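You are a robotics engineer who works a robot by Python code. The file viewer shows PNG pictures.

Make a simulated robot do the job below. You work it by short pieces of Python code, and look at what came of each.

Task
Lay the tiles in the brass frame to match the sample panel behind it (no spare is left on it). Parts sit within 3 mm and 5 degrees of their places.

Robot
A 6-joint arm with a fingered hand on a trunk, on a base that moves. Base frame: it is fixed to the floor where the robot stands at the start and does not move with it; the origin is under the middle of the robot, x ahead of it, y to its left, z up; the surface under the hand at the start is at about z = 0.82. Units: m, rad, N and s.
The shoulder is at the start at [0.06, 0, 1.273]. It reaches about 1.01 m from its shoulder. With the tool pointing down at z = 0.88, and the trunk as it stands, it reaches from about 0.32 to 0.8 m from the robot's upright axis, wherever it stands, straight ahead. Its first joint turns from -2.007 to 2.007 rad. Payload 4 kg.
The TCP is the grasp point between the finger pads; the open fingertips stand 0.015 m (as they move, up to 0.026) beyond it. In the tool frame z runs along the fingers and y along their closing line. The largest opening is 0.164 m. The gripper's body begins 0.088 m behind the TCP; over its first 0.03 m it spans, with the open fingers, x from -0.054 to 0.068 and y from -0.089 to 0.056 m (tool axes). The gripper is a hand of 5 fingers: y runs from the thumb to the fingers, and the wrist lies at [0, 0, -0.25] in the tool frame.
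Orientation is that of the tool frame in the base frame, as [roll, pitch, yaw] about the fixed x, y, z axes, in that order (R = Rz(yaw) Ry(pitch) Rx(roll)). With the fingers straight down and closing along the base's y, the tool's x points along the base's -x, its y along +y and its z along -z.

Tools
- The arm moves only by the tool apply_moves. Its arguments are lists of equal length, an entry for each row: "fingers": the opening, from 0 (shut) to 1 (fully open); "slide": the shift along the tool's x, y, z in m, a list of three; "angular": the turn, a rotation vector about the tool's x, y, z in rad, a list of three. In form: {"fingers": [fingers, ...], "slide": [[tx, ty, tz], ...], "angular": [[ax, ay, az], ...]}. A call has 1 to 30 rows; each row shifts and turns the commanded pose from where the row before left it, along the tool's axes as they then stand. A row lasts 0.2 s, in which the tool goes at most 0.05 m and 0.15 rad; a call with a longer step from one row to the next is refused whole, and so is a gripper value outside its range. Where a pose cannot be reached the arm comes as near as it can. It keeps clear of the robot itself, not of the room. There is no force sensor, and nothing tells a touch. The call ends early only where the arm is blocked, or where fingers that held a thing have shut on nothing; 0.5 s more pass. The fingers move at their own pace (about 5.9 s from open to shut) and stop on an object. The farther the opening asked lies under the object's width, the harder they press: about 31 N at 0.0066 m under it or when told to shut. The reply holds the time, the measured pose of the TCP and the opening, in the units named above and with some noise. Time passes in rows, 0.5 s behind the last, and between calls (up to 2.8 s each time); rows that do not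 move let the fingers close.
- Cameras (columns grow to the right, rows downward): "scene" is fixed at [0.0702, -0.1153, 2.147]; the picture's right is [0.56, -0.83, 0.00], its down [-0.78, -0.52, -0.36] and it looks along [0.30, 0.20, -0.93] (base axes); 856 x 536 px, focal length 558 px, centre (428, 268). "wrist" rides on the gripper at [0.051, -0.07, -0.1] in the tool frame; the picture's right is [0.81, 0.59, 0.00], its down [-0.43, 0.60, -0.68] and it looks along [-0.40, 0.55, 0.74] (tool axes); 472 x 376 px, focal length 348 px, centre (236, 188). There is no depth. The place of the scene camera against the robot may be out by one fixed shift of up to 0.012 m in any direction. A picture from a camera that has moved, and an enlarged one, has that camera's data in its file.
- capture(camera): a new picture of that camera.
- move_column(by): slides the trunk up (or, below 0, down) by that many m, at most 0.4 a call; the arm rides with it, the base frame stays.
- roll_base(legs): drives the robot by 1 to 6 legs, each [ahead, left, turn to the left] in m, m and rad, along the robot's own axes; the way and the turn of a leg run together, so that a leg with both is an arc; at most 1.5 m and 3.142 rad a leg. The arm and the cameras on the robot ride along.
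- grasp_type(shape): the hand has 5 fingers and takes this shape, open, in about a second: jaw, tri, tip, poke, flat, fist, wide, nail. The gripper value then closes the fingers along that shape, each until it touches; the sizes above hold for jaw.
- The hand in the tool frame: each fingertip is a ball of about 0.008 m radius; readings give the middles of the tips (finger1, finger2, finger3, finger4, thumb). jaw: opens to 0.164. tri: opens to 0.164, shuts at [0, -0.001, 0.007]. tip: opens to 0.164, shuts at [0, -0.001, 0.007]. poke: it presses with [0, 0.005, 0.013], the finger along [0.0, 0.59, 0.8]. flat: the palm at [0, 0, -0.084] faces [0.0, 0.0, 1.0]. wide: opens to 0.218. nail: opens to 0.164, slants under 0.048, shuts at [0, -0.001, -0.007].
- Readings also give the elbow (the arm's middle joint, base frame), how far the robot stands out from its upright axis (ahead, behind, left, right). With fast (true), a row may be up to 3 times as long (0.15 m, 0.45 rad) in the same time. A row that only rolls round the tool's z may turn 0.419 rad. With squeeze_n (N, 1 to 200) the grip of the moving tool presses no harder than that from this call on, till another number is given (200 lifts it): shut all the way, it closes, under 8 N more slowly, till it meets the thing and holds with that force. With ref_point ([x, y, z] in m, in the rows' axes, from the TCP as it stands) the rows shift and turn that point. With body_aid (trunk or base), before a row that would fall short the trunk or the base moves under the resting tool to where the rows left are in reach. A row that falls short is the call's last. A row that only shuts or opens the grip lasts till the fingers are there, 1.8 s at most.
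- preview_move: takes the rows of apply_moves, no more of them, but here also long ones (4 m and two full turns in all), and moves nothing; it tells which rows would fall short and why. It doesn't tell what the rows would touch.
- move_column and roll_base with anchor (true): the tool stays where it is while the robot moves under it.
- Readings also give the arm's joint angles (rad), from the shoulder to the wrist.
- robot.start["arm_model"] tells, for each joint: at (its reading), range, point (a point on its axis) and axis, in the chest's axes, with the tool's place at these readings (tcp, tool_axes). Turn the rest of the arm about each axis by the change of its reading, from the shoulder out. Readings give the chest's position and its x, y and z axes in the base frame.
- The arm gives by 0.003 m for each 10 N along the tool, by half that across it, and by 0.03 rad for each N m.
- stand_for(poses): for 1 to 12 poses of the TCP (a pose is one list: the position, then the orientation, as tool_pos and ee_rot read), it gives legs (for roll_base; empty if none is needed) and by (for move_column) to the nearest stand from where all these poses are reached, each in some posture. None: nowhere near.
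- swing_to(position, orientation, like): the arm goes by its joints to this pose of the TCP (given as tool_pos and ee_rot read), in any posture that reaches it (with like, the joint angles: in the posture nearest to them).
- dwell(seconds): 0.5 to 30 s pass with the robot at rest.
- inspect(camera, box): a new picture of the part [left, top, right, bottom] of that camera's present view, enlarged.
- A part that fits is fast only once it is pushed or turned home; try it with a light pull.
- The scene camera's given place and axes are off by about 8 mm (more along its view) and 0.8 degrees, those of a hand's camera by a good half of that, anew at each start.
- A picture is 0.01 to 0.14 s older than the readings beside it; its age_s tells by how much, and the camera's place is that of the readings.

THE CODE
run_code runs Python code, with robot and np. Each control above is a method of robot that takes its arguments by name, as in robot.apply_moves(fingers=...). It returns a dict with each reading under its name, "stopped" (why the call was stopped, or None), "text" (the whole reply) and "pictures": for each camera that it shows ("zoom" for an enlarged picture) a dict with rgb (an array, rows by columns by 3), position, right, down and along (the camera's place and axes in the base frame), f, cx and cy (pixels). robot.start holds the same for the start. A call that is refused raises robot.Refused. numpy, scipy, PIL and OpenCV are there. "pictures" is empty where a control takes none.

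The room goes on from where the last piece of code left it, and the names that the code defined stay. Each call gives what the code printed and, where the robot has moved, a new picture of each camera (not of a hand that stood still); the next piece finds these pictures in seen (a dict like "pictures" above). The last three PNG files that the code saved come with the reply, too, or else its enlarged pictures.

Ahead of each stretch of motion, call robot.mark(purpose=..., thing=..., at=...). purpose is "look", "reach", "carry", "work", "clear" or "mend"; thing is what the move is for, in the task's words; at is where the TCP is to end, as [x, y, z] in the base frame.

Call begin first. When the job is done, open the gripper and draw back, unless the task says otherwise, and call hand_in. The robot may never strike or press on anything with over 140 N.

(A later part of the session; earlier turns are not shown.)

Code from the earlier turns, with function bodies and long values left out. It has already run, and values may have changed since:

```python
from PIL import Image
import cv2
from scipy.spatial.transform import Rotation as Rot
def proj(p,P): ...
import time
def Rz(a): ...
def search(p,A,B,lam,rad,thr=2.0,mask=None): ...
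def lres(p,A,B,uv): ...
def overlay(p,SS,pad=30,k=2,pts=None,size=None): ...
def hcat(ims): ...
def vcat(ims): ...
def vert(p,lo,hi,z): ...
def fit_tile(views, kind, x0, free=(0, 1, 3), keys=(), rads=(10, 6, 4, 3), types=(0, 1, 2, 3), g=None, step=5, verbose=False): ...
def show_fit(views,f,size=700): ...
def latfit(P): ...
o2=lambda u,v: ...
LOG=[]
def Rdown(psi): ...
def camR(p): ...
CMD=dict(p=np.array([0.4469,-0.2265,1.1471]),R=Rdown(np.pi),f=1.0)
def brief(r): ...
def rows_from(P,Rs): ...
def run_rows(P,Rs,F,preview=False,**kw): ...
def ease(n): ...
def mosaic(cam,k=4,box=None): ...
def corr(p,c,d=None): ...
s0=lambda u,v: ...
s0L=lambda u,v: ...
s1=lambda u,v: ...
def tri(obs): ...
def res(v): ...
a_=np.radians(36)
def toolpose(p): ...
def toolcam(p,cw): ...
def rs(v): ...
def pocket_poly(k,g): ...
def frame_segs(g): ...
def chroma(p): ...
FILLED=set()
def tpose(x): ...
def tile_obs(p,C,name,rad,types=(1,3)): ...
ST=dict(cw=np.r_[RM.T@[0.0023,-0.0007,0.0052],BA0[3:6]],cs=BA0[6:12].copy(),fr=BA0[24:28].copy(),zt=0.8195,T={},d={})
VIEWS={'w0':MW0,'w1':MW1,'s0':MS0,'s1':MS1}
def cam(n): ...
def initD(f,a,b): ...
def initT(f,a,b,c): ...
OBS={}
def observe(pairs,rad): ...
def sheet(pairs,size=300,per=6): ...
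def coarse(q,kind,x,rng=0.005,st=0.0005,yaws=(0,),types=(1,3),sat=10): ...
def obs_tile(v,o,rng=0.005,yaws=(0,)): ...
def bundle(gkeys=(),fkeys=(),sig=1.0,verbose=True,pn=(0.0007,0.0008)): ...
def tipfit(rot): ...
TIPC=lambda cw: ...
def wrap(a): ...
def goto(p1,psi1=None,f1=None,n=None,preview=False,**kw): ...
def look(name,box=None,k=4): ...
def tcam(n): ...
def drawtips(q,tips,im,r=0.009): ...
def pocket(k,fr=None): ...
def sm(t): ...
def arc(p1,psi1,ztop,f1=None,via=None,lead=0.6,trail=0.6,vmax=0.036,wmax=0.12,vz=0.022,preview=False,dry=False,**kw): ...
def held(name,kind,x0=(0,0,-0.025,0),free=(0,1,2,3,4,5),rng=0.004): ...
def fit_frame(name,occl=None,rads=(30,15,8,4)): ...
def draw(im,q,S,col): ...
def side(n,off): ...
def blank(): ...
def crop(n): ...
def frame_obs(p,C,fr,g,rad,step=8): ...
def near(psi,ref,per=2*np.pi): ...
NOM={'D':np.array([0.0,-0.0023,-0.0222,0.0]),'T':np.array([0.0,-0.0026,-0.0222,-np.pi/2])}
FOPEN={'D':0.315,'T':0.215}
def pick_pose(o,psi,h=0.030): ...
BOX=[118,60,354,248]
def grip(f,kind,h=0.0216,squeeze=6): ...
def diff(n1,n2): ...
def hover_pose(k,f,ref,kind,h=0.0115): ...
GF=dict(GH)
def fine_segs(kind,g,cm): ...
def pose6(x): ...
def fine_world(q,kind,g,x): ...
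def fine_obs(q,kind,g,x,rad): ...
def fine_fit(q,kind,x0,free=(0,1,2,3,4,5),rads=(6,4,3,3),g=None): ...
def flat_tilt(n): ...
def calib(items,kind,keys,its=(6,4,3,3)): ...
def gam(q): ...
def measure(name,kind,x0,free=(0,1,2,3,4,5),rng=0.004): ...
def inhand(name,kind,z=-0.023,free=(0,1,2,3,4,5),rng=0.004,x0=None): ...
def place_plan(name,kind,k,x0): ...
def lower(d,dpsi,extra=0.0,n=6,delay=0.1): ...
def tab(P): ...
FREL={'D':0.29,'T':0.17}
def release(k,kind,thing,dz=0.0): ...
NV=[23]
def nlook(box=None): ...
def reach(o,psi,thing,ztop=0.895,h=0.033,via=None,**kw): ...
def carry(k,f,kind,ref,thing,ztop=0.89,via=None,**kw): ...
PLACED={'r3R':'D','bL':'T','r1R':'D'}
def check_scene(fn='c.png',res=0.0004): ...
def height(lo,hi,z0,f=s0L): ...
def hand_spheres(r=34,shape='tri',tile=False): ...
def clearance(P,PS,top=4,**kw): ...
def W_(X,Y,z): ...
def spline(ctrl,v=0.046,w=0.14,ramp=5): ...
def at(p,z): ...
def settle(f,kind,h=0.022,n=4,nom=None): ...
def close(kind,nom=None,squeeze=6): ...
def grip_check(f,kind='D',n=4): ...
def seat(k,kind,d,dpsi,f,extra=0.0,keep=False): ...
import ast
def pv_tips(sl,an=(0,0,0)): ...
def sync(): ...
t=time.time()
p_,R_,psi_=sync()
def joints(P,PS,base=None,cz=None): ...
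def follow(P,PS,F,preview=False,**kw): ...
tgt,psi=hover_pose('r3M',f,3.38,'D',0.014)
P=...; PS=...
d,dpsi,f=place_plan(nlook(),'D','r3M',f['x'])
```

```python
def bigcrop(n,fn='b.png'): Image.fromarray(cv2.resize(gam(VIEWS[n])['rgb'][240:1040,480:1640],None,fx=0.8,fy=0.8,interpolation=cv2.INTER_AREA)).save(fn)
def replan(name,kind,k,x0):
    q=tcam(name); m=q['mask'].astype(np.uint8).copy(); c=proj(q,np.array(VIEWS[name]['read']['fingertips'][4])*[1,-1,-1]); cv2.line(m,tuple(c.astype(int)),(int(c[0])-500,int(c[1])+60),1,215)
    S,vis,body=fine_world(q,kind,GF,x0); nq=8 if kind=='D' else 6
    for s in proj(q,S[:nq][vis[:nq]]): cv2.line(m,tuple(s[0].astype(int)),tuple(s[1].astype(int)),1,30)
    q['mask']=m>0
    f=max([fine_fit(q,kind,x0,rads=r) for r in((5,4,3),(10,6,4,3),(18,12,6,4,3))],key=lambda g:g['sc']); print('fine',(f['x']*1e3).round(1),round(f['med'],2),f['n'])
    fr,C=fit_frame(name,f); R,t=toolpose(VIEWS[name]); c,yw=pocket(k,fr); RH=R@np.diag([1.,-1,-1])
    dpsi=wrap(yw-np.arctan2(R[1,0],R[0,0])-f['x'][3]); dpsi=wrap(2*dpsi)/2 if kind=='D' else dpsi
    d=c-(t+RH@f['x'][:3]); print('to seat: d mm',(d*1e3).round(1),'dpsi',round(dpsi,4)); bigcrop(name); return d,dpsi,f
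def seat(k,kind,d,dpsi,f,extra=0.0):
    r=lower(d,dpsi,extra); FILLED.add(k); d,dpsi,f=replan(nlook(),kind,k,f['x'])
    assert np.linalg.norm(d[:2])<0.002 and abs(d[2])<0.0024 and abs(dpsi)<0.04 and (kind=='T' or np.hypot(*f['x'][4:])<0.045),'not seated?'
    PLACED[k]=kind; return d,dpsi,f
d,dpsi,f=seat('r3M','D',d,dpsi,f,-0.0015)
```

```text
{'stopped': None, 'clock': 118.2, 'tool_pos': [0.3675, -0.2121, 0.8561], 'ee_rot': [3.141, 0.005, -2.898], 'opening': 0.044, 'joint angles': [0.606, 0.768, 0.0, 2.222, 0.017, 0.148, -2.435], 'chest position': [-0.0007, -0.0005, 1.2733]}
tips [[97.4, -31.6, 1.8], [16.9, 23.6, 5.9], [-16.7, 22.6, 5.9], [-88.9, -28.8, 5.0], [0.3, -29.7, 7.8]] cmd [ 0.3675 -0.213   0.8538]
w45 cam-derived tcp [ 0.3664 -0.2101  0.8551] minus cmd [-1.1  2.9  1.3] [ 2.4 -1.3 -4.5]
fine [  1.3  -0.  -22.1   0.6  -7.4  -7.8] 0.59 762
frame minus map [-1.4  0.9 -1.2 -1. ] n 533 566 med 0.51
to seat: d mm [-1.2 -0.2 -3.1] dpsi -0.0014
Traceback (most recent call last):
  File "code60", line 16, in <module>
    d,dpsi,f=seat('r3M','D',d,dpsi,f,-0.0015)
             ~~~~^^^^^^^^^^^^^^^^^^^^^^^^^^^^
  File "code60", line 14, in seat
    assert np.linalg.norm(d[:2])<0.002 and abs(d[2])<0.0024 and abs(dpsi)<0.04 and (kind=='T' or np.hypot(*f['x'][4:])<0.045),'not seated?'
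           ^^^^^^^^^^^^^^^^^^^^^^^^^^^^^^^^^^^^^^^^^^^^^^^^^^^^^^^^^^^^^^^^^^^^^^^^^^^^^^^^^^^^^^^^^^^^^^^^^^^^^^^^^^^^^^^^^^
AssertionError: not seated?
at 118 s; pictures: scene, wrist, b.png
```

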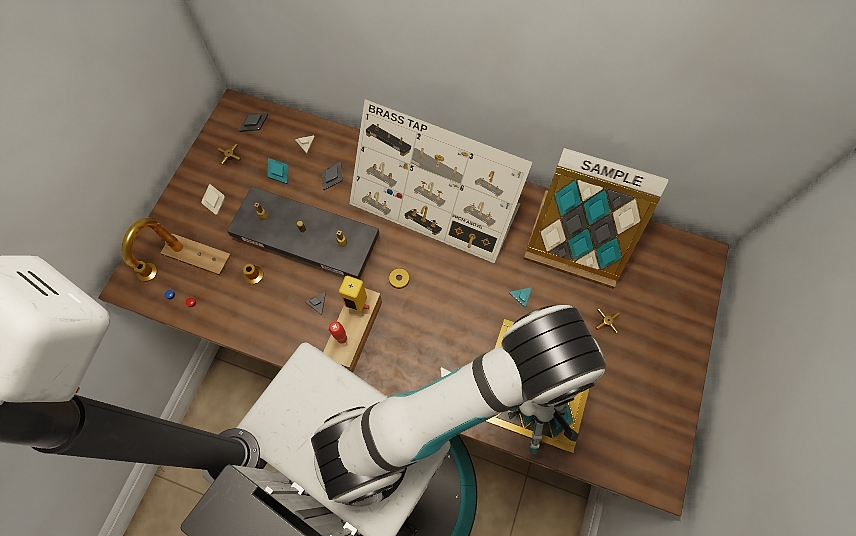

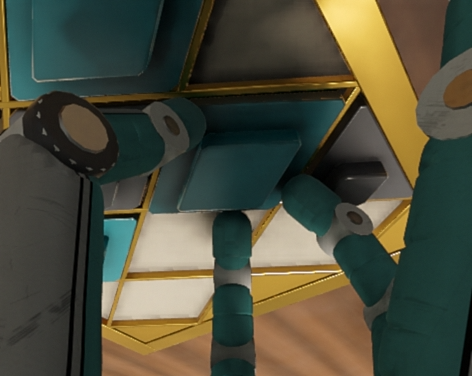

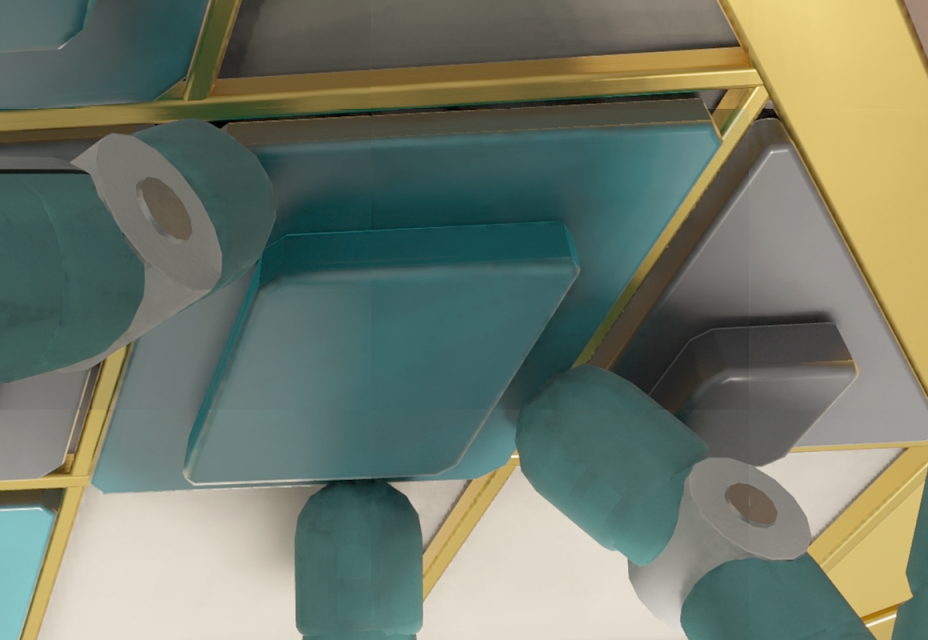

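```python
p=CMD['p']; r=follow(np.array([p+[-0.0007,0,-0.0005],p+[-0.0007,0,-0.0016]]),[CMD['psi']]*2,[0]*2)
d,dpsi,f=replan(nlook(),'D','r3M',f['x'])
```

```text
{'stopped': None, 'clock': 118.7, 'tool_pos': [0.3672, -0.2122, 0.8559], 'ee_rot': [3.14, 0.001, -2.901], 'opening': 0.044, 'joint angles': [0.607, 0.768, 0.0, 2.222, 0.024, 0.152, -2.443], 'chest position': [-0.0007, -0.0003, 1.2732]}
tips [[97.4, -31.6, 1.8], [16.9, 23.6, 5.9], [-16.7, 22.6, 5.9], [-88.9, -28.8, 5.0], [0.3, -29.7, 7.8]] cmd [ 0.3668 -0.213   0.8522]
w46 cam-derived tcp [ 0.366  -0.2102  0.8549] minus cmd [-0.8  2.8  2.7] [ 4.3 -0.1 -4.9]
fine [  0.9   0.  -22.1   3.6  -7.6  -7.5] 0.6 754
frame minus map [-1.4  0.9 -1.3 -1. ] n 540 566 med 0.49
to seat: d mm [-1.2 -0.2 -2.9] dpsi -0.004
at 119 s; pictures: scene, wrist, b.png
```

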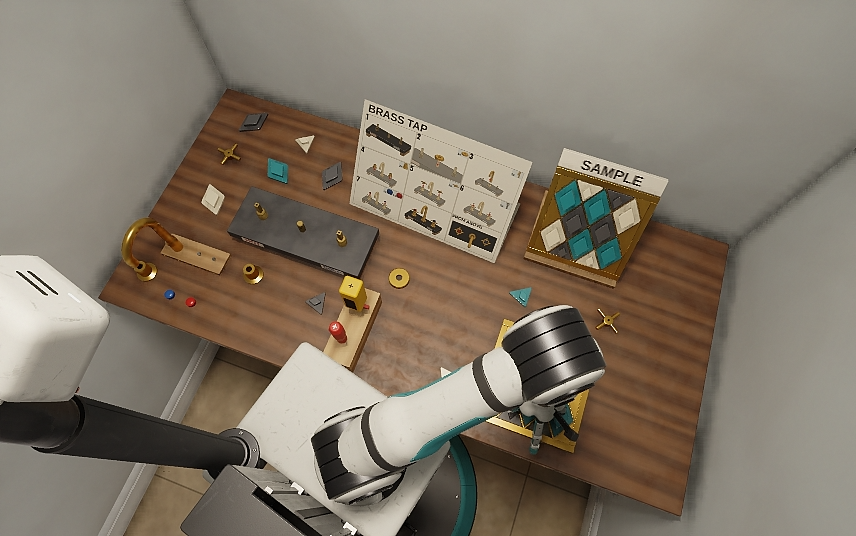

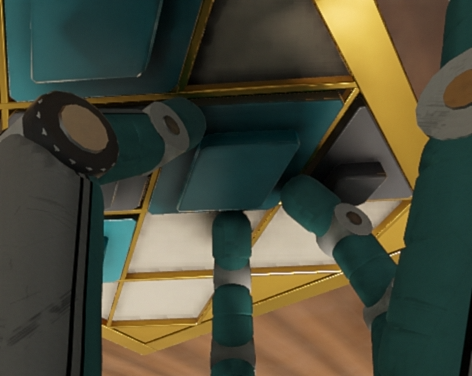

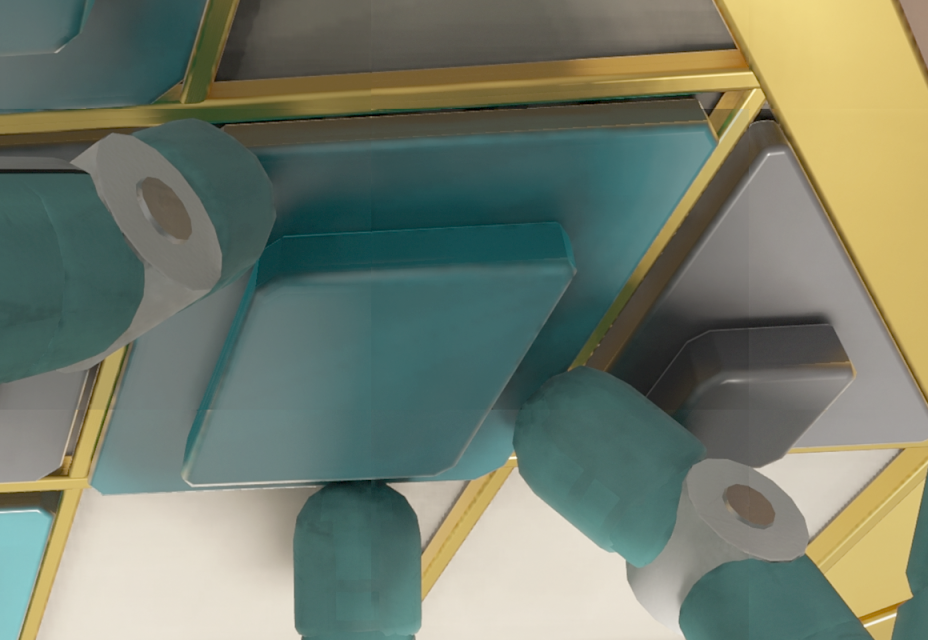

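```python
release('r3M','D','teal diamond tile',0.001)
x0=f['x'].copy(); x0[2]-=0.0025
d,dpsi,f2=replan(nlook(),'D','r3M',x0)
```

```text
{'stopped': None, 'clock': 119.9, 'tool_pos': [0.3664, -0.2126, 0.8547], 'ee_rot': [3.135, -0.002, -2.899], 'opening': 0.0479, 'joint angles': [0.607, 0.77, 0.0, 2.218, 0.023, 0.157, -2.445], 'chest position': [-0.0008, -0.0003, 1.2731]}
tips [[111.4, -37.0, -10.1], [15.6, 24.4, 4.5], [-19.0, 26.0, 6.3], [-107.5, -34.7, -6.7], [0.1, -30.6, 5.7]] cmd [ 0.3668 -0.213   0.8532]
w47 cam-derived tcp [ 0.367  -0.2098  0.8561] minus cmd [0.3 3.2 2.9] [ 7.3  2.  -0.6]
fine [  0.4   0.5 -21.6   5.7 -14.1  -7. ] 0.61 777
frame minus map [0.2 1.3 0.5 2.4] n 589 603 med 0.41
to seat: d mm [-1.2 -0.1 -2.9] dpsi -0.007
at 120 s; pictures: scene, wrist, b.png
```

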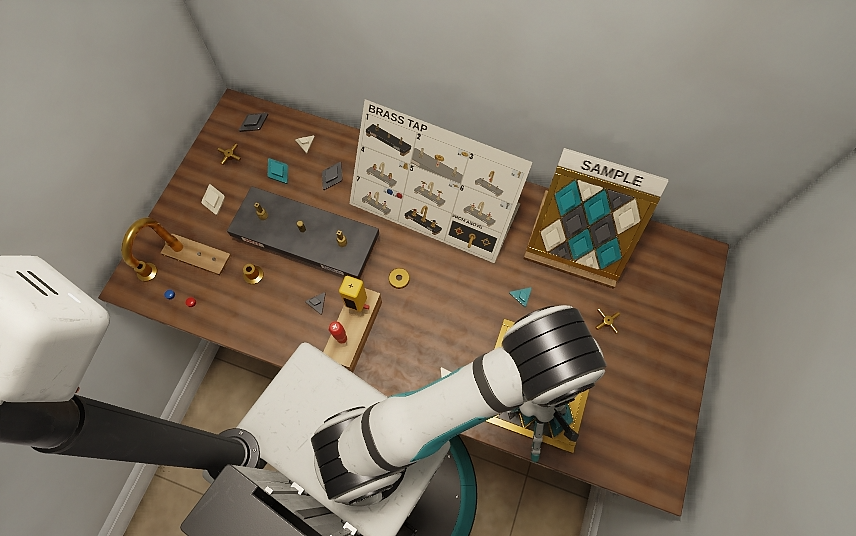

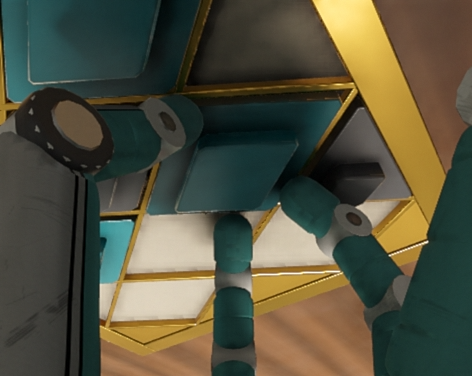

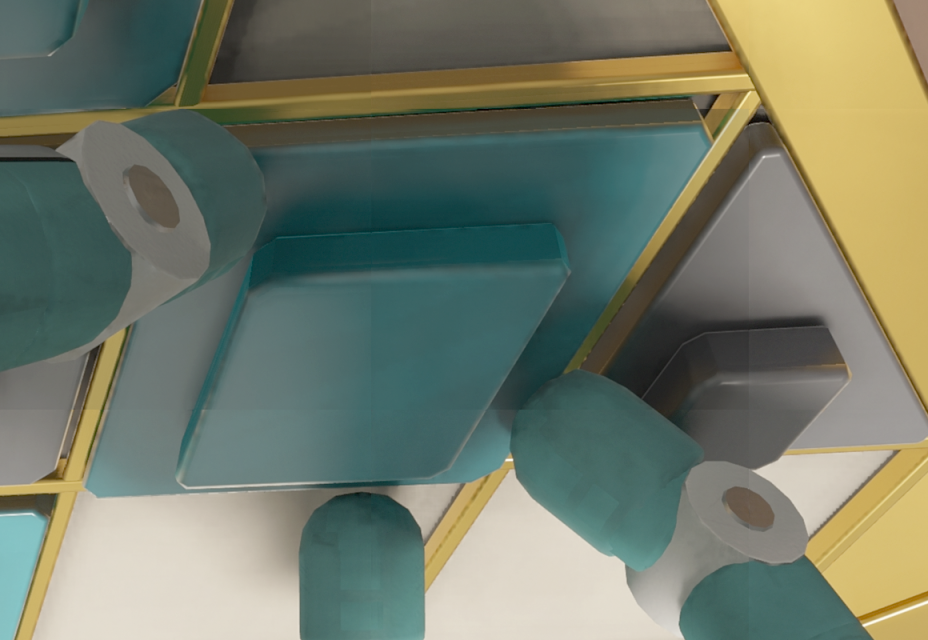

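```python
p=CMD['p']; u=Rz(CMD['psi'])@[np.sin(a_),-np.cos(a_),0]
r=follow(np.array([p+u*0.0005*s+[0,0,0.007*s] for s in(0.2,0.45,0.75,1)]),[CMD['psi']]*4,[CMD['f']]*4)
x0=f['x'].copy(); x0[2]=-0.030; n=nlook(); x0=held(n,'D',x0[:4],free=(0,1,2,3))['x']
d,dpsi,f2=replan(n,'D','r3M',x0)
```

```text
{'stopped': None, 'clock': 121.1, 'tool_pos': [0.3661, -0.2122, 0.8607], 'ee_rot': [-3.141, -0.001, -2.894], 'opening': 0.0475, 'joint angles': [0.607, 0.747, 0.0, 2.236, 0.0, 0.157, -2.424], 'chest position': [-0.0005, -0.0006, 1.2731]}
tips [[113.5, -36.7, -11.4], [20.2, 25.7, 6.4], [-17.4, 26.4, 5.7], [-112.3, -36.9, -10.3], [-0.4, -32.1, 7.2]] cmd [ 0.3664 -0.2127  0.8602]
w48 cam-derived tcp [ 0.3656 -0.2109  0.8625] minus cmd [-0.8  1.8  2.3] [-0.2  1.   2.9]
tile in hand [  1.1   1.6 -30.  -11.3   0.    0. ] 0.97 475 309
fine [  0.5   0.9 -30.6  -8.   -1.7  -4.9] 0.43 748
frame minus map [-0.2  0.2  0.   2. ] n 589 615 med 0.45
to seat: d mm [-0.   0.6 -0.7] dpsi 0.0029
at 121 s; pictures: scene, wrist, b.png
```

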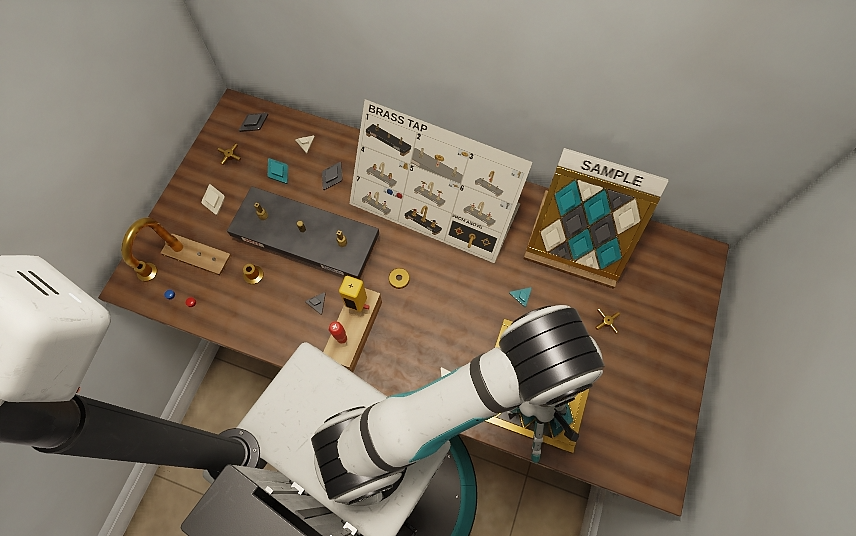

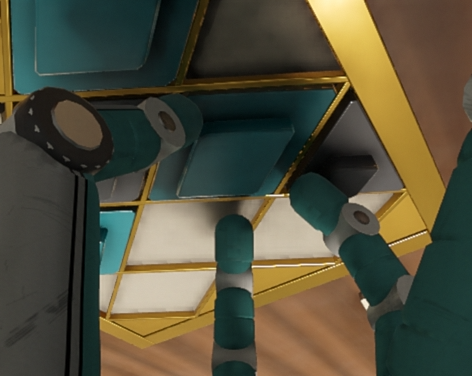

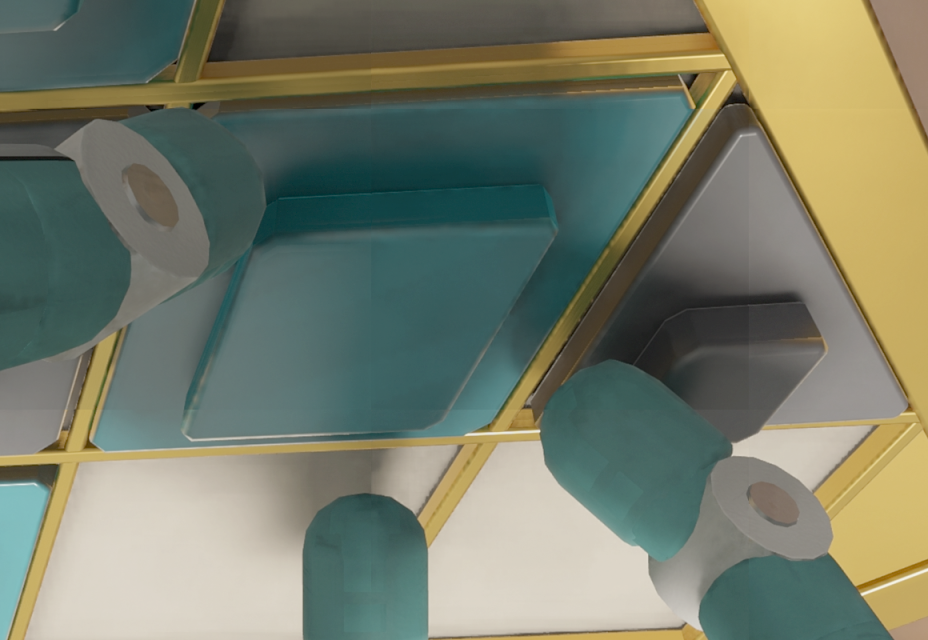

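```python
PLACED['r3M']='D'
NOM['T']=np.array([0.0,0.002,-0.0225,np.pi/2]); FOPEN['T']=0.30; FREL['T']=0.27
psi=near(ST['T']['wT2'][2]-np.pi/2,3.8); tgt=pick_pose('wT2',psi,0.033)
robot.mark(purpose='reach',thing='white triangle tile',at=(tgt-[0,0,0.011]).tolist())
r=robot.move_column(by=0.06); LOG.append((dict(CMD),{k:v for k,v in r.items() if k!='pictures'},{})); brief(r)
p_,R_,psi_=sync(); CMD.update(p=p_,R=R_,psi=psi_)
P,PS=spline([((0.36,-0.13,0.92),3.55),(at(tgt,0.905)+[0.015,-0.02,0],psi),(at(tgt,0.875),psi),(tgt,psi)],v=0.03); print(len(P),follow(P,PS,[0.3]*len(P),preview=True),clearance(P,PS))
r=follow(P,PS,[FOPEN['T']+0.01]*len(P))
f=inhand(nlook(BOX),'T',-0.033,(0,1,2,3))
```

```text
{'stopped': None, 'clock': 122.4, 'tool_pos': [0.3658, -0.2121, 0.9223], 'ee_rot': [-3.141, -0.003, -2.894], 'opening': 0.048, 'joint angles': [0.607, 0.752, 0.0, 2.234, 0.0, 0.157, -2.423], 'chest position': [0.0019, -0.0006, 1.3332]}
tips [[113.5, -36.7, -11.4], [18.7, 25.9, 5.8], [-17.4, 26.4, 5.7], [-112.3, -36.9, -10.3], [-0.4, -32.1, 7.2]] cmd [ 0.3664 -0.2127  0.8602]
sync [ 0.366  -0.212   0.9212] 3.387 tilt [ 0.5 -0.1  0. ] [1.0002 1.     0.9997]
13 ('every row is in reach\n', array([ 0.08,  0.74,  2.23, -0.24, -2.42,  0.33]), array([ 0.6 ,  0.96,  2.47,  0.15, -2.34,  0.4 ])) [(149, 'crossR', 'f4', 0.0), (156, 'stand', 'f3', 12.0), (164, 'lever', 'f3', 12.0), (173, 'yellow', 'wrist', 12.0)]
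{'stopped': None, 'clock': 125.9, 'tool_pos': [0.3146, -0.0211, 0.8509], 'ee_rot': [-3.14, -0.004, -2.444], 'opening': 0.0512, 'joint angles': [0.086, 0.962, 0.0, 2.416, 0.01, -0.236, -2.361], 'chest position': [0.0015, 0.0007, 1.3342]}
tips [[113.5, -36.7, -11.4], [19.5, 26.9, 5.9], [-19.3, 27.1, 5.8], [-112.3, -36.9, -10.3], [0.6, -34.6, 6.4]] cmd [ 0.3136 -0.0207  0.8511]
w49 cam-derived tcp [ 0.3143 -0.0195  0.8506] minus cmd [ 0.6  1.2 -0.5] [-2.6  1.7  2.1]
tile in hand [   0.5    0.9  -33.1 1569.     0.     0. ] 0.38 286 212
fine [   0.8    1.4  -32.1 1568.5   -1.     3. ] 0.51 639 489
at 126 s; pictures: scene, wrist, a.png
```

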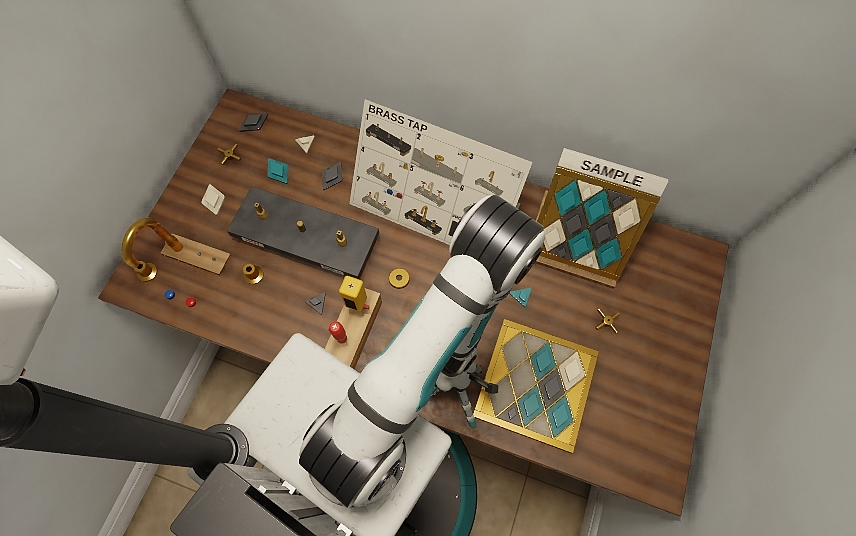

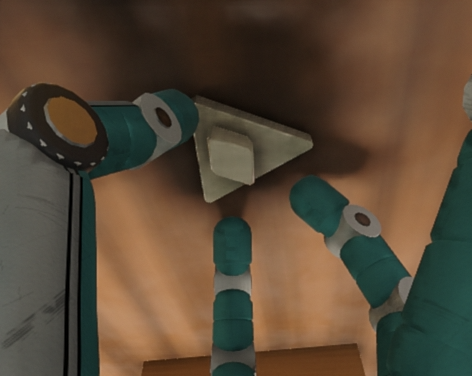

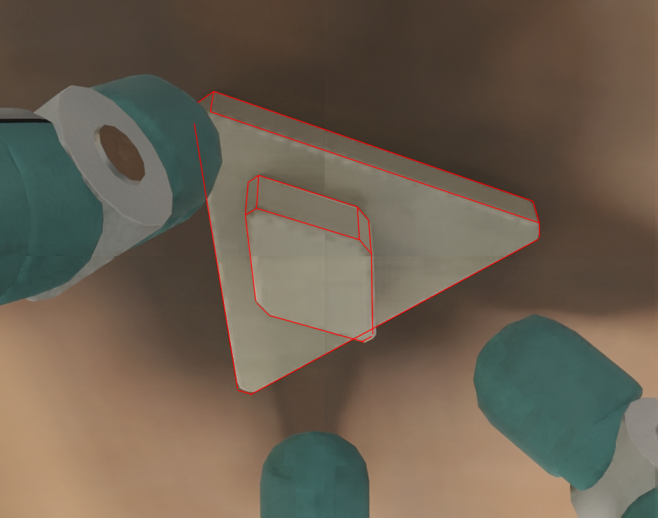

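```python
f=settle(f,'T',0.022)
if not -0.0229<f['x'][2]<-0.0210 or abs(f['x'][0])>0.0012: f=settle(f,'T',n=2)
assert -0.0231<f['x'][2]<-0.0208
r,f=close('T'); nc=f'w{NV[0]}'
```

```text
{'stopped': None, 'clock': 127.1, 'tool_pos': [0.3131, -0.0232, 0.8396], 'ee_rot': [-3.14, -0.004, -2.444], 'opening': 0.0512, 'joint angles': [0.089, 1.0, 0.0, 2.396, 0.01, -0.255, -2.365], 'chest position': [0.0016, 0.0007, 1.3342]}
tips [[113.5, -36.7, -11.4], [19.5, 26.9, 5.9], [-19.3, 27.1, 5.8], [-112.3, -36.9, -10.3], [0.6, -34.6, 6.4]] cmd [ 0.3126 -0.0208  0.841 ]
w50 cam-derived tcp [ 0.3139 -0.0204  0.8411] minus cmd [1.3 0.4 0.1] [-3.5  4.4  2.4]
tile in hand [  -1.3    0.8  -22.3 1569.1    0.     0. ] 0.33 279 214
fine [  -0.9    1.3  -21.4 1567.4    0.1    5.6] 0.6 641 475
{'stopped': None, 'clock': 129.0, 'tool_pos': [0.3118, -0.0231, 0.8401], 'ee_rot': [3.141, -0.006, -2.447], 'opening': 0.0369, 'joint angles': [0.087, 0.997, 0.0, 2.398, 0.012, -0.251, -2.367], 'chest position': [0.0013, 0.0008, 1.3342]}
tips [[99.3, -32.1, -0.3], [15.0, 23.1, 7.0], [-14.1, 22.8, 7.2], [-98.8, -31.6, -0.5], [-0.7, -26.0, 5.9]] cmd [ 0.3126 -0.0208  0.841 ]
w51 cam-derived tcp [ 0.3132 -0.0193  0.8407] minus cmd [ 0.6  1.5 -0.3] [-2.4  4.1  2.1]
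tile in hand [  -1.6   -0.2  -23.2 1572.2   -1.4    0.1] 0.34 248 186
fine [  -1.2    0.2  -22.4 1573.1   -7.7    1.1] 0.46 568 442
at 129 s; pictures: scene, wrist, a.png
```

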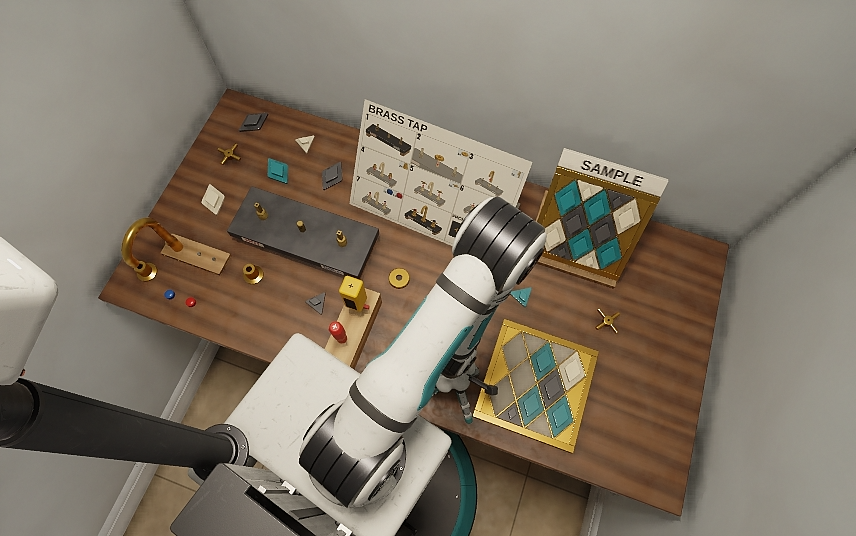

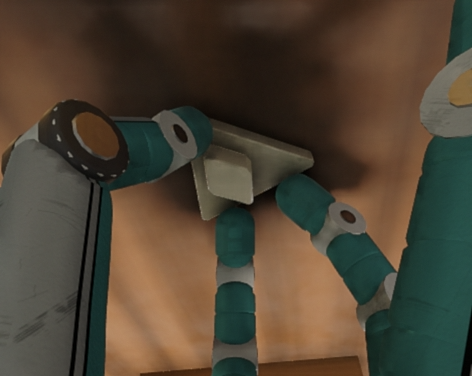

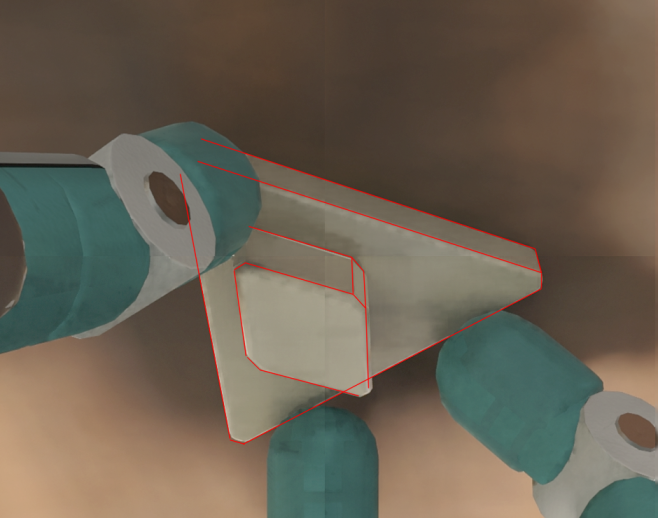

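```python
NOM['T'][:2]=[-0.0003,0.0006]
robot.mark(purpose='carry',thing='white triangle tile',at=(pocket('tL')[0]+[0,0,0.0225]).tolist())
p=CMD['p']; r=follow(np.array([p+[0,0,z] for z in(0.002,0.006,0.010)]),[CMD['psi']]*3,[0]*3)
f2=inhand(nlook(BOX),'T'); dx=f2['x']-f['x']; print((dx*1e3).round(1))
assert abs(dx[2])<0.0008 and np.abs(dx[3:]).max()<0.025
d,dpsi,f=carry('tL',f2,'T',1.81,'white triangle tile',ztop=0.892,via=(0.42,-0.065),wmax=0.145,trail=0.8)
```

```text
{'stopped': None, 'clock': 130.0, 'tool_pos': [0.314, -0.0235, 0.8519], 'ee_rot': [-3.14, -0.003, -2.444], 'opening': 0.037, 'joint angles': [0.087, 0.962, 0.0, 2.419, 0.01, -0.239, -2.365], 'chest position': [0.0014, 0.0007, 1.3342]}
tips [[95.8, -31.2, 1.7], [15.6, 22.1, 7.2], [-14.1, 22.8, 7.2], [-89.7, -28.4, 4.7], [0.2, -25.5, 7.1]] cmd [ 0.3126 -0.0208  0.851 ]
w52 cam-derived tcp [ 0.3125 -0.0202  0.8519] minus cmd [-0.1  0.6  0.9] [-2.5  2.3  0.7]
tile in hand [  -1.4    0.3  -23.4 1584.    -1.6    0.9] 0.5 267 201
fine [  -1.1    0.7  -22.6 1581.7   -6.6    8.7] 0.41 569 451
[ 0.1  0.4 -0.2  8.6  1.1  7.5]
{'stopped': None, 'clock': 135.7, 'tool_pos': [0.4944, -0.1427, 0.8672], 'ee_rot': [-3.137, -0.003, 1.805], 'opening': 0.0369, 'joint angles': [0.319, 0.981, 0.0, 1.897, 0.003, 0.265, -0.557], 'chest position': [0.0014, 0.0011, 1.3329]}
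tips [[95.8, -31.2, 1.7], [15.6, 22.1, 7.2], [-14.1, 22.8, 7.2], [-89.7, -28.4, 4.7], [0.2, -25.5, 7.1]] cmd [ 0.4957 -0.1425  0.8663]
w53 cam-derived tcp [ 0.4961 -0.1409  0.8681] minus cmd [0.5 1.6 1.8] [1.  3.1 4.7]
tile in hand [  -1.3    0.6  -23.1 1584.7    8.5    2.7] 0.72 268 191
fine [  -1.     0.9  -22.6 1580.8    3.     4.8] 0.45 534 409
frame minus map [1.4 0.  1.  1.4] n 377 386 med 0.54
to seat: d mm [  1.3  -1.2 -13.4] dpsi -0.0025
at 136 s; pictures: scene, wrist, a.png
```

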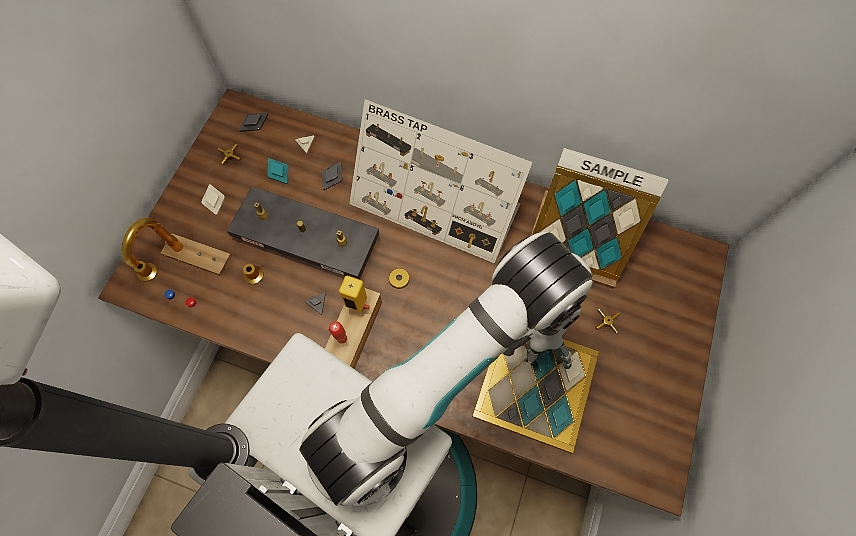

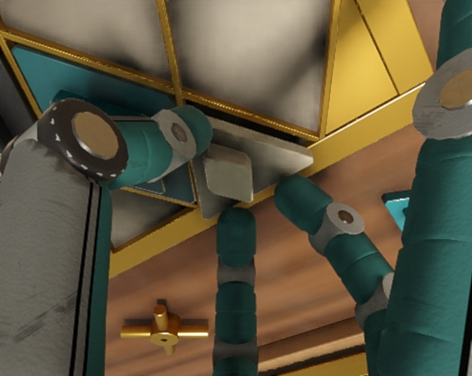

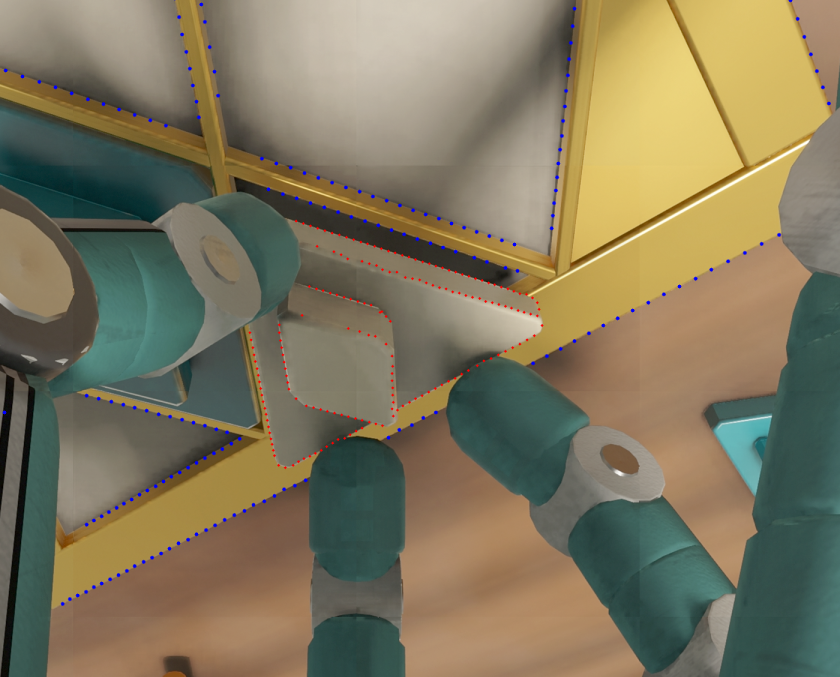

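```python
p=CMD['p']; P=np.array([p+[d[0]*s,d[1]*s,-0.004*z] for s,z in((0.5,0.2),(1,0.7),(1,1),(1,1),(1,1))])
r=follow(P,[CMD['psi']]*5,[0]*5,squeeze_n=12)
d,dpsi,f=place_plan(nlook(),'T','tL',f['x'])
```

```text
{'stopped': None, 'clock': 136.8, 'tool_pos': [0.4979, -0.145, 0.8625], 'ee_rot': [-3.137, -0.003, 1.805], 'opening': 0.0357, 'joint angles': [0.321, 0.995, 0.0, 1.887, 0.002, 0.262, -0.557], 'chest position': [0.0013, 0.0011, 1.3329]}
tips [[90.2, -28.5, 5.2], [12.4, 23.3, 5.3], [-13.9, 22.1, 6.0], [-89.7, -28.4, 4.7], [-0.6, -27.0, 7.0]] cmd [ 0.497  -0.1438  0.8623]
w54 cam-derived tcp [ 0.496  -0.1424  0.8624] minus cmd [-1.   1.4  0.1] [-0.6  2.3  3.7]
tile in hand [  -1.2    1.6  -22.8 1573.7   -2.5    6.8] 0.53 280 209
fine [  -0.8    2.   -22.1 1572.1   -5.4    3.8] 0.47 558 419
frame minus map [ 0.4 -0.   0.2  0.5] n 363 375 med 0.48
to seat: d mm [ 1.6  0.2 -9. ] dpsi 0.0063
at 137 s; pictures: scene, wrist, a.png
```

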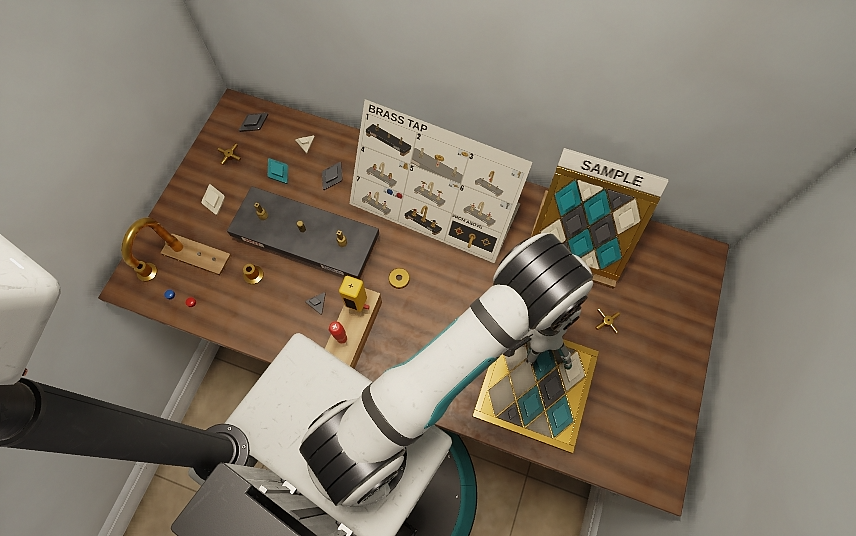

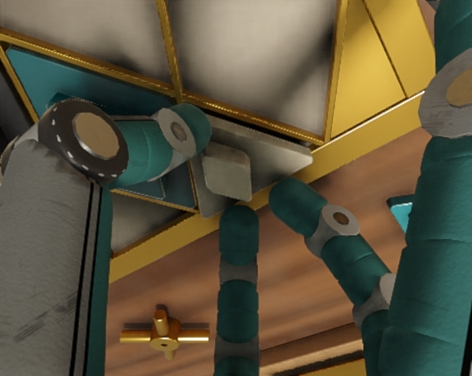

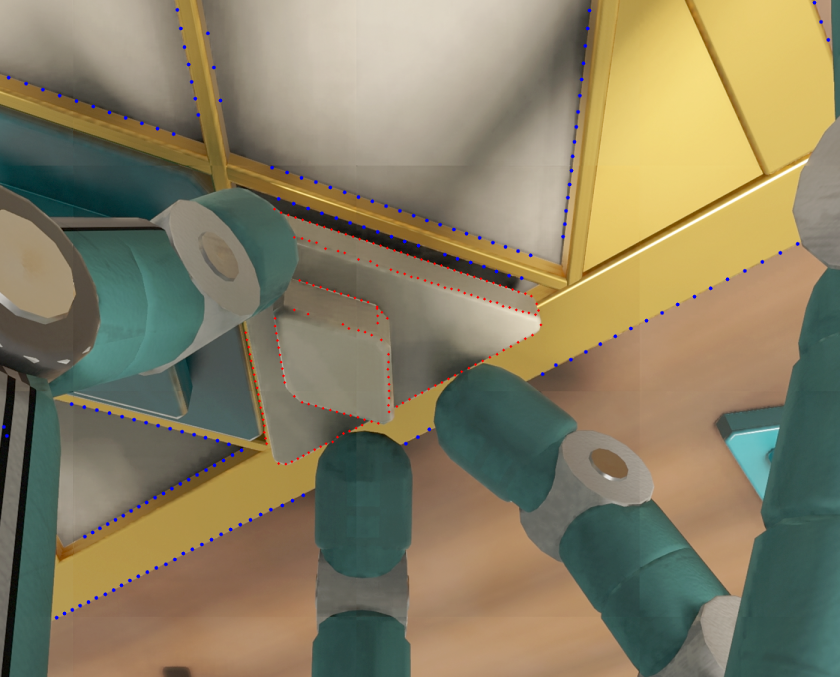

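```python
p=CMD['p']; r=follow(np.array([p+[0.0005,0,0]]*3),[CMD['psi']]*3,[0]*3,squeeze_n=4)
d,dpsi,f=place_plan(nlook(),'T','tL',f['x']); blank()
```

```text
{'stopped': None, 'clock': 137.9, 'tool_pos': [0.4979, -0.1448, 0.8628], 'ee_rot': [-3.137, -0.003, 1.805], 'opening': 0.0363, 'joint angles': [0.321, 0.995, 0.0, 1.885, 0.002, 0.265, -0.557], 'chest position': [0.0013, 0.0011, 1.3329]}
tips [[92.4, -29.2, 4.3], [12.4, 23.3, 5.3], [-13.9, 22.1, 6.0], [-91.6, -30.3, 4.0], [-0.6, -27.0, 7.0]] cmd [ 0.4975 -0.1438  0.8623]
w55 cam-derived tcp [ 0.4973 -0.1434  0.8616] minus cmd [-0.2  0.4 -0.8] [0.2 2.9 4.2]
tile in hand [  -1.1    1.4  -22.7 1555.5   17.9   31.3] 0.73 271 199
fine [  -0.8    1.8  -22.  1560.     6.1   21.1] 0.42 547 401
frame minus map [ 0.8 -0.7 -1.   1.3] n 372 379 med 0.56
to seat: d mm [ 0.5  0.5 -9.4] dpsi 0.0187
at 138 s; pictures: scene, wrist, a.png
```

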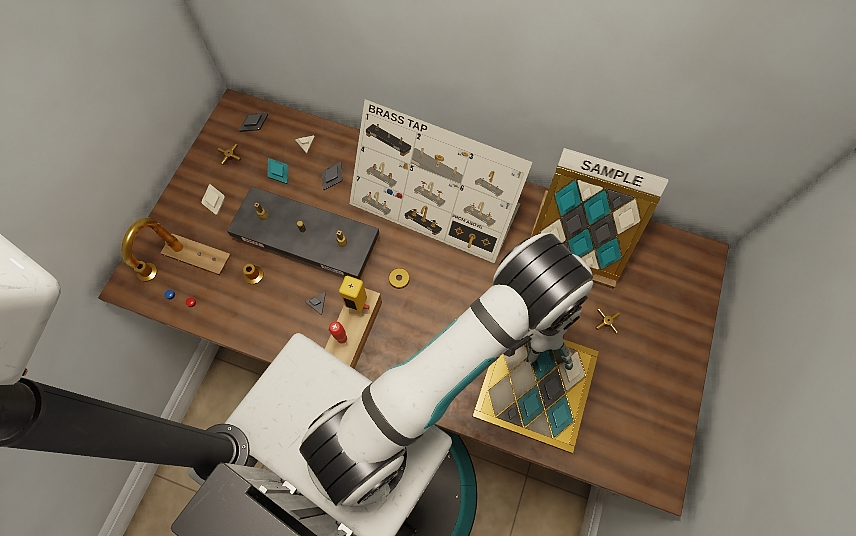

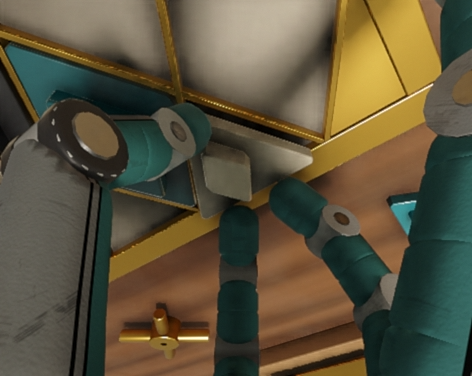

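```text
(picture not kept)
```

```python
def lower_tilt(d,dpsi,f,th,stop,n=6,axis=(0.309,0.951,0),**kw):
    p=CMD['p'].copy(); psi=CMD['psi']; c=Rz(psi)@f['x'][:3]; t=np.arange(1,n+1)/n; P=[];Rs=[]
    for s,z in zip(sm(t/0.45),sm((t-0.15)/0.85)):
        T=Rot.from_rotvec(Rz(psi)@np.array(axis)*th*s).as_matrix()
        P.append(p+[d[0]*s,d[1]*s,(d[2]+stop)*z]+c-T@c); Rs.append(T@Rdown(psi+dpsi*s))
    r=run_rows(P,Rs,[0]*n,**kw); CMD['psi']=psi+dpsi; brief(r); assert not r['stopped'] and 'out of reach' not in r['text']
lower_tilt(d,dpsi,f,0.045,0.002,squeeze_n=5); FILLED.add('tL')
d,dpsi,f=replan(nlook(),'T','tL',f['x'])
```

```text
{'stopped': None, 'clock': 139.4, 'tool_pos': [0.4987, -0.1436, 0.8541], 'ee_rot': [-3.126, 0.044, 1.822], 'opening': 0.0364, 'joint angles': [0.293, 1.012, 0.0, 1.88, -0.187, 0.244, -0.365], 'chest position': [0.0012, 0.0012, 1.3329]}
tips [[92.6, -30.1, 3.3], [12.4, 23.3, 5.3], [-13.9, 22.1, 6.0], [-95.1, -31.0, 2.6], [-0.6, -27.0, 7.0]] cmd [ 0.4981 -0.1423  0.8548]
w56 cam-derived tcp [ 0.4975 -0.1421  0.8553] minus cmd [-0.6  0.2  0.4] [-1.6  1.6  3.1]
fine [  -1.     1.9  -22.3 1578.2  -14.8   10.8] 0.42 476
frame minus map [ 0.4 -1.   0.   0.9] n 329 330 med 0.49
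to seat: d mm [-0.   0.1 -1.9] dpsi -0.0178
at 139 s; pictures: scene, wrist, b.png
```

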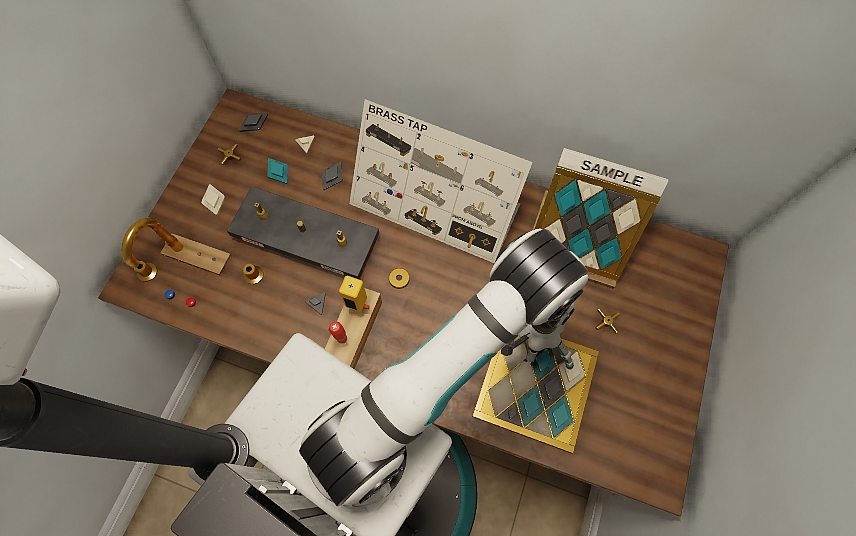

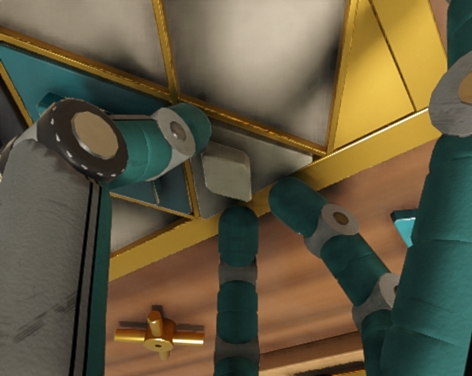

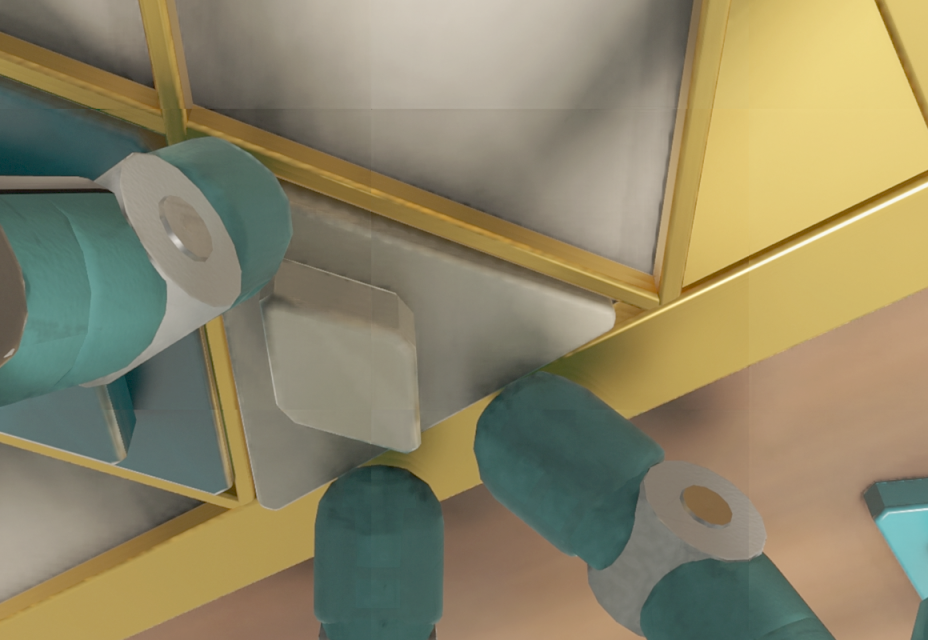

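```python
PLACED['tL']='T'; FREL['T']=0.265
release('tL','T','white triangle tile')
p=CMD['p'].copy(); R0=CMD['R']; rv=Rot.from_matrix(R0@Rdown(CMD['psi']).T).as_rotvec(); t=np.arange(1,7)/6
r=run_rows([p+[0,0,0.045*s] for s in sm(t)],[Rot.from_rotvec(rv*(1-s)).as_matrix()@Rdown(CMD['psi']) for s in sm((t-0.3)/0.7)],[CMD['f']]*6); brief(r)
def shape(s):
    r=robot.grasp_type(shape=s); LOG.append((dict(CMD),{k:v for k,v in r.items() if k!='pictures'},{})); CMD['f']=1.0; brief(r); return r
psi=ST['T']['dT1'][2]-np.pi/2; tgt=pick_pose('dT1',psi,0.033)
robot.mark(purpose='reach',thing='dark triangle tile',at=(tgt-[0,0,0.011]).tolist())
r=shape('jaw')
p0=CMD['p']; a0=CMD['psi']
P,PS=spline([(at(p0,0.96)+[0,0.01,0],a0),(W_(0.44,-0.16,1.07),1.55),(W_(0.43,0.05,1.11),1.1),(W_(0.385,0.25,1.115),0.65),(at(tgt,1.07),psi),(at(tgt,0.95),psi),(tgt,psi)],v=0.036)
print(len(P),follow(P,PS,[0.3]*len(P),preview=True))
for i in range(0,len(P)-1,3): print(i,clearance(P[i:i+4],PS[i:i+4],top=2,shape='jaw',r=max(33,90-14*max(0,0.2*i-0.1))))
blank()
```

```text
{'stopped': None, 'clock': 140.3, 'tool_pos': [0.4988, -0.1436, 0.8542], 'ee_rot': [-3.125, 0.043, 1.822], 'opening': 0.045, 'joint angles': [0.293, 1.012, 0.0, 1.88, -0.185, 0.244, -0.365], 'chest position': [0.0013, 0.0012, 1.3329]}
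tips [[112.2, -36.1, -9.9], [18.2, 24.6, 6.0], [-18.6, 24.1, 5.6], [-111.4, -36.8, -10.1], [0.1, -30.3, 6.2]] cmd [ 0.4981 -0.1423  0.8548]
{'stopped': None, 'clock': 141.9, 'tool_pos': [0.4989, -0.1439, 0.8995], 'ee_rot': [-3.14, 0.002, 1.823], 'opening': 0.0449, 'joint angles': [0.318, 0.895, 0.0, 1.934, -0.005, 0.311, -0.564], 'chest position': [0.0012, 0.0011, 1.3329]}
tips [[112.7, -36.7, -10.5], [18.2, 24.6, 6.0], [-16.5, 23.9, 6.1], [-112.5, -37.3, -11.4], [0.1, -30.3, 6.2]] cmd [ 0.4981 -0.1423  0.8998]
{'stopped': None, 'clock': 142.8, 'tool_pos': [0.4988, -0.1438, 0.8993], 'ee_rot': [-3.14, 0.002, 1.823], 'opening': 0.156, 'joint angles': [0.318, 0.897, 0.0, 1.934, -0.005, 0.311, -0.564], 'chest position': [0.0012, 0.0012, 1.3329]}
tips [[87.5, -27.5, 6.4], [52.5, 71.0, 7.0], [-51.6, 72.3, 6.8], [-86.8, -28.0, 6.9], [0.6, -87.4, 6.5]] cmd [ 0.4981 -0.1423  0.8998]
30 ('every row is in reach\n', array([-1.01,  0.22,  1.94,  0.18, -0.57,  0.37]), array([0.32, 1.  , 2.34, 0.63, 2.09, 0.5 ]))
0 [(80, 'crossR', 'f3', 0.0), (99, 'sample', 'f2', 3.0)]
3 [(104, 'sample', 'f2', 1.2), (129, 'crossR', 'f3', 0.0)]
6 [(116, 'sample', 'f2', 0.0), (141, 'yellow', 'f1', 3.0)]
9 [(86, 'yellow', 'f1', 3.0), (126, 'red', 'thumb', 3.0)]
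12 [(55, 'yellow', 'thumb', 2.4), (103, 'red', 'thumb', 2.6)]
15 [(54, 'yellow', 'f3', 3.0), (87, 'red', 'f4', 2.8)]
18 [(29, 'yellow', 'f3', 3.0), (58, 'red', 'f3', 3.0)]
21 [(29, 'yellow', 'f3', 1.0), (50, 'red', 'f3', 1.8)]
24 [(20, 'stand', 'f3', 3.0), (31, 'yellow', 'f3', 0.0)]
27 [(18, 'stand', 'f3', 2.0), (31, 'yellow', 'f3', 0.0)]
at 143 s; pictures: scene, wrist, a.png
```

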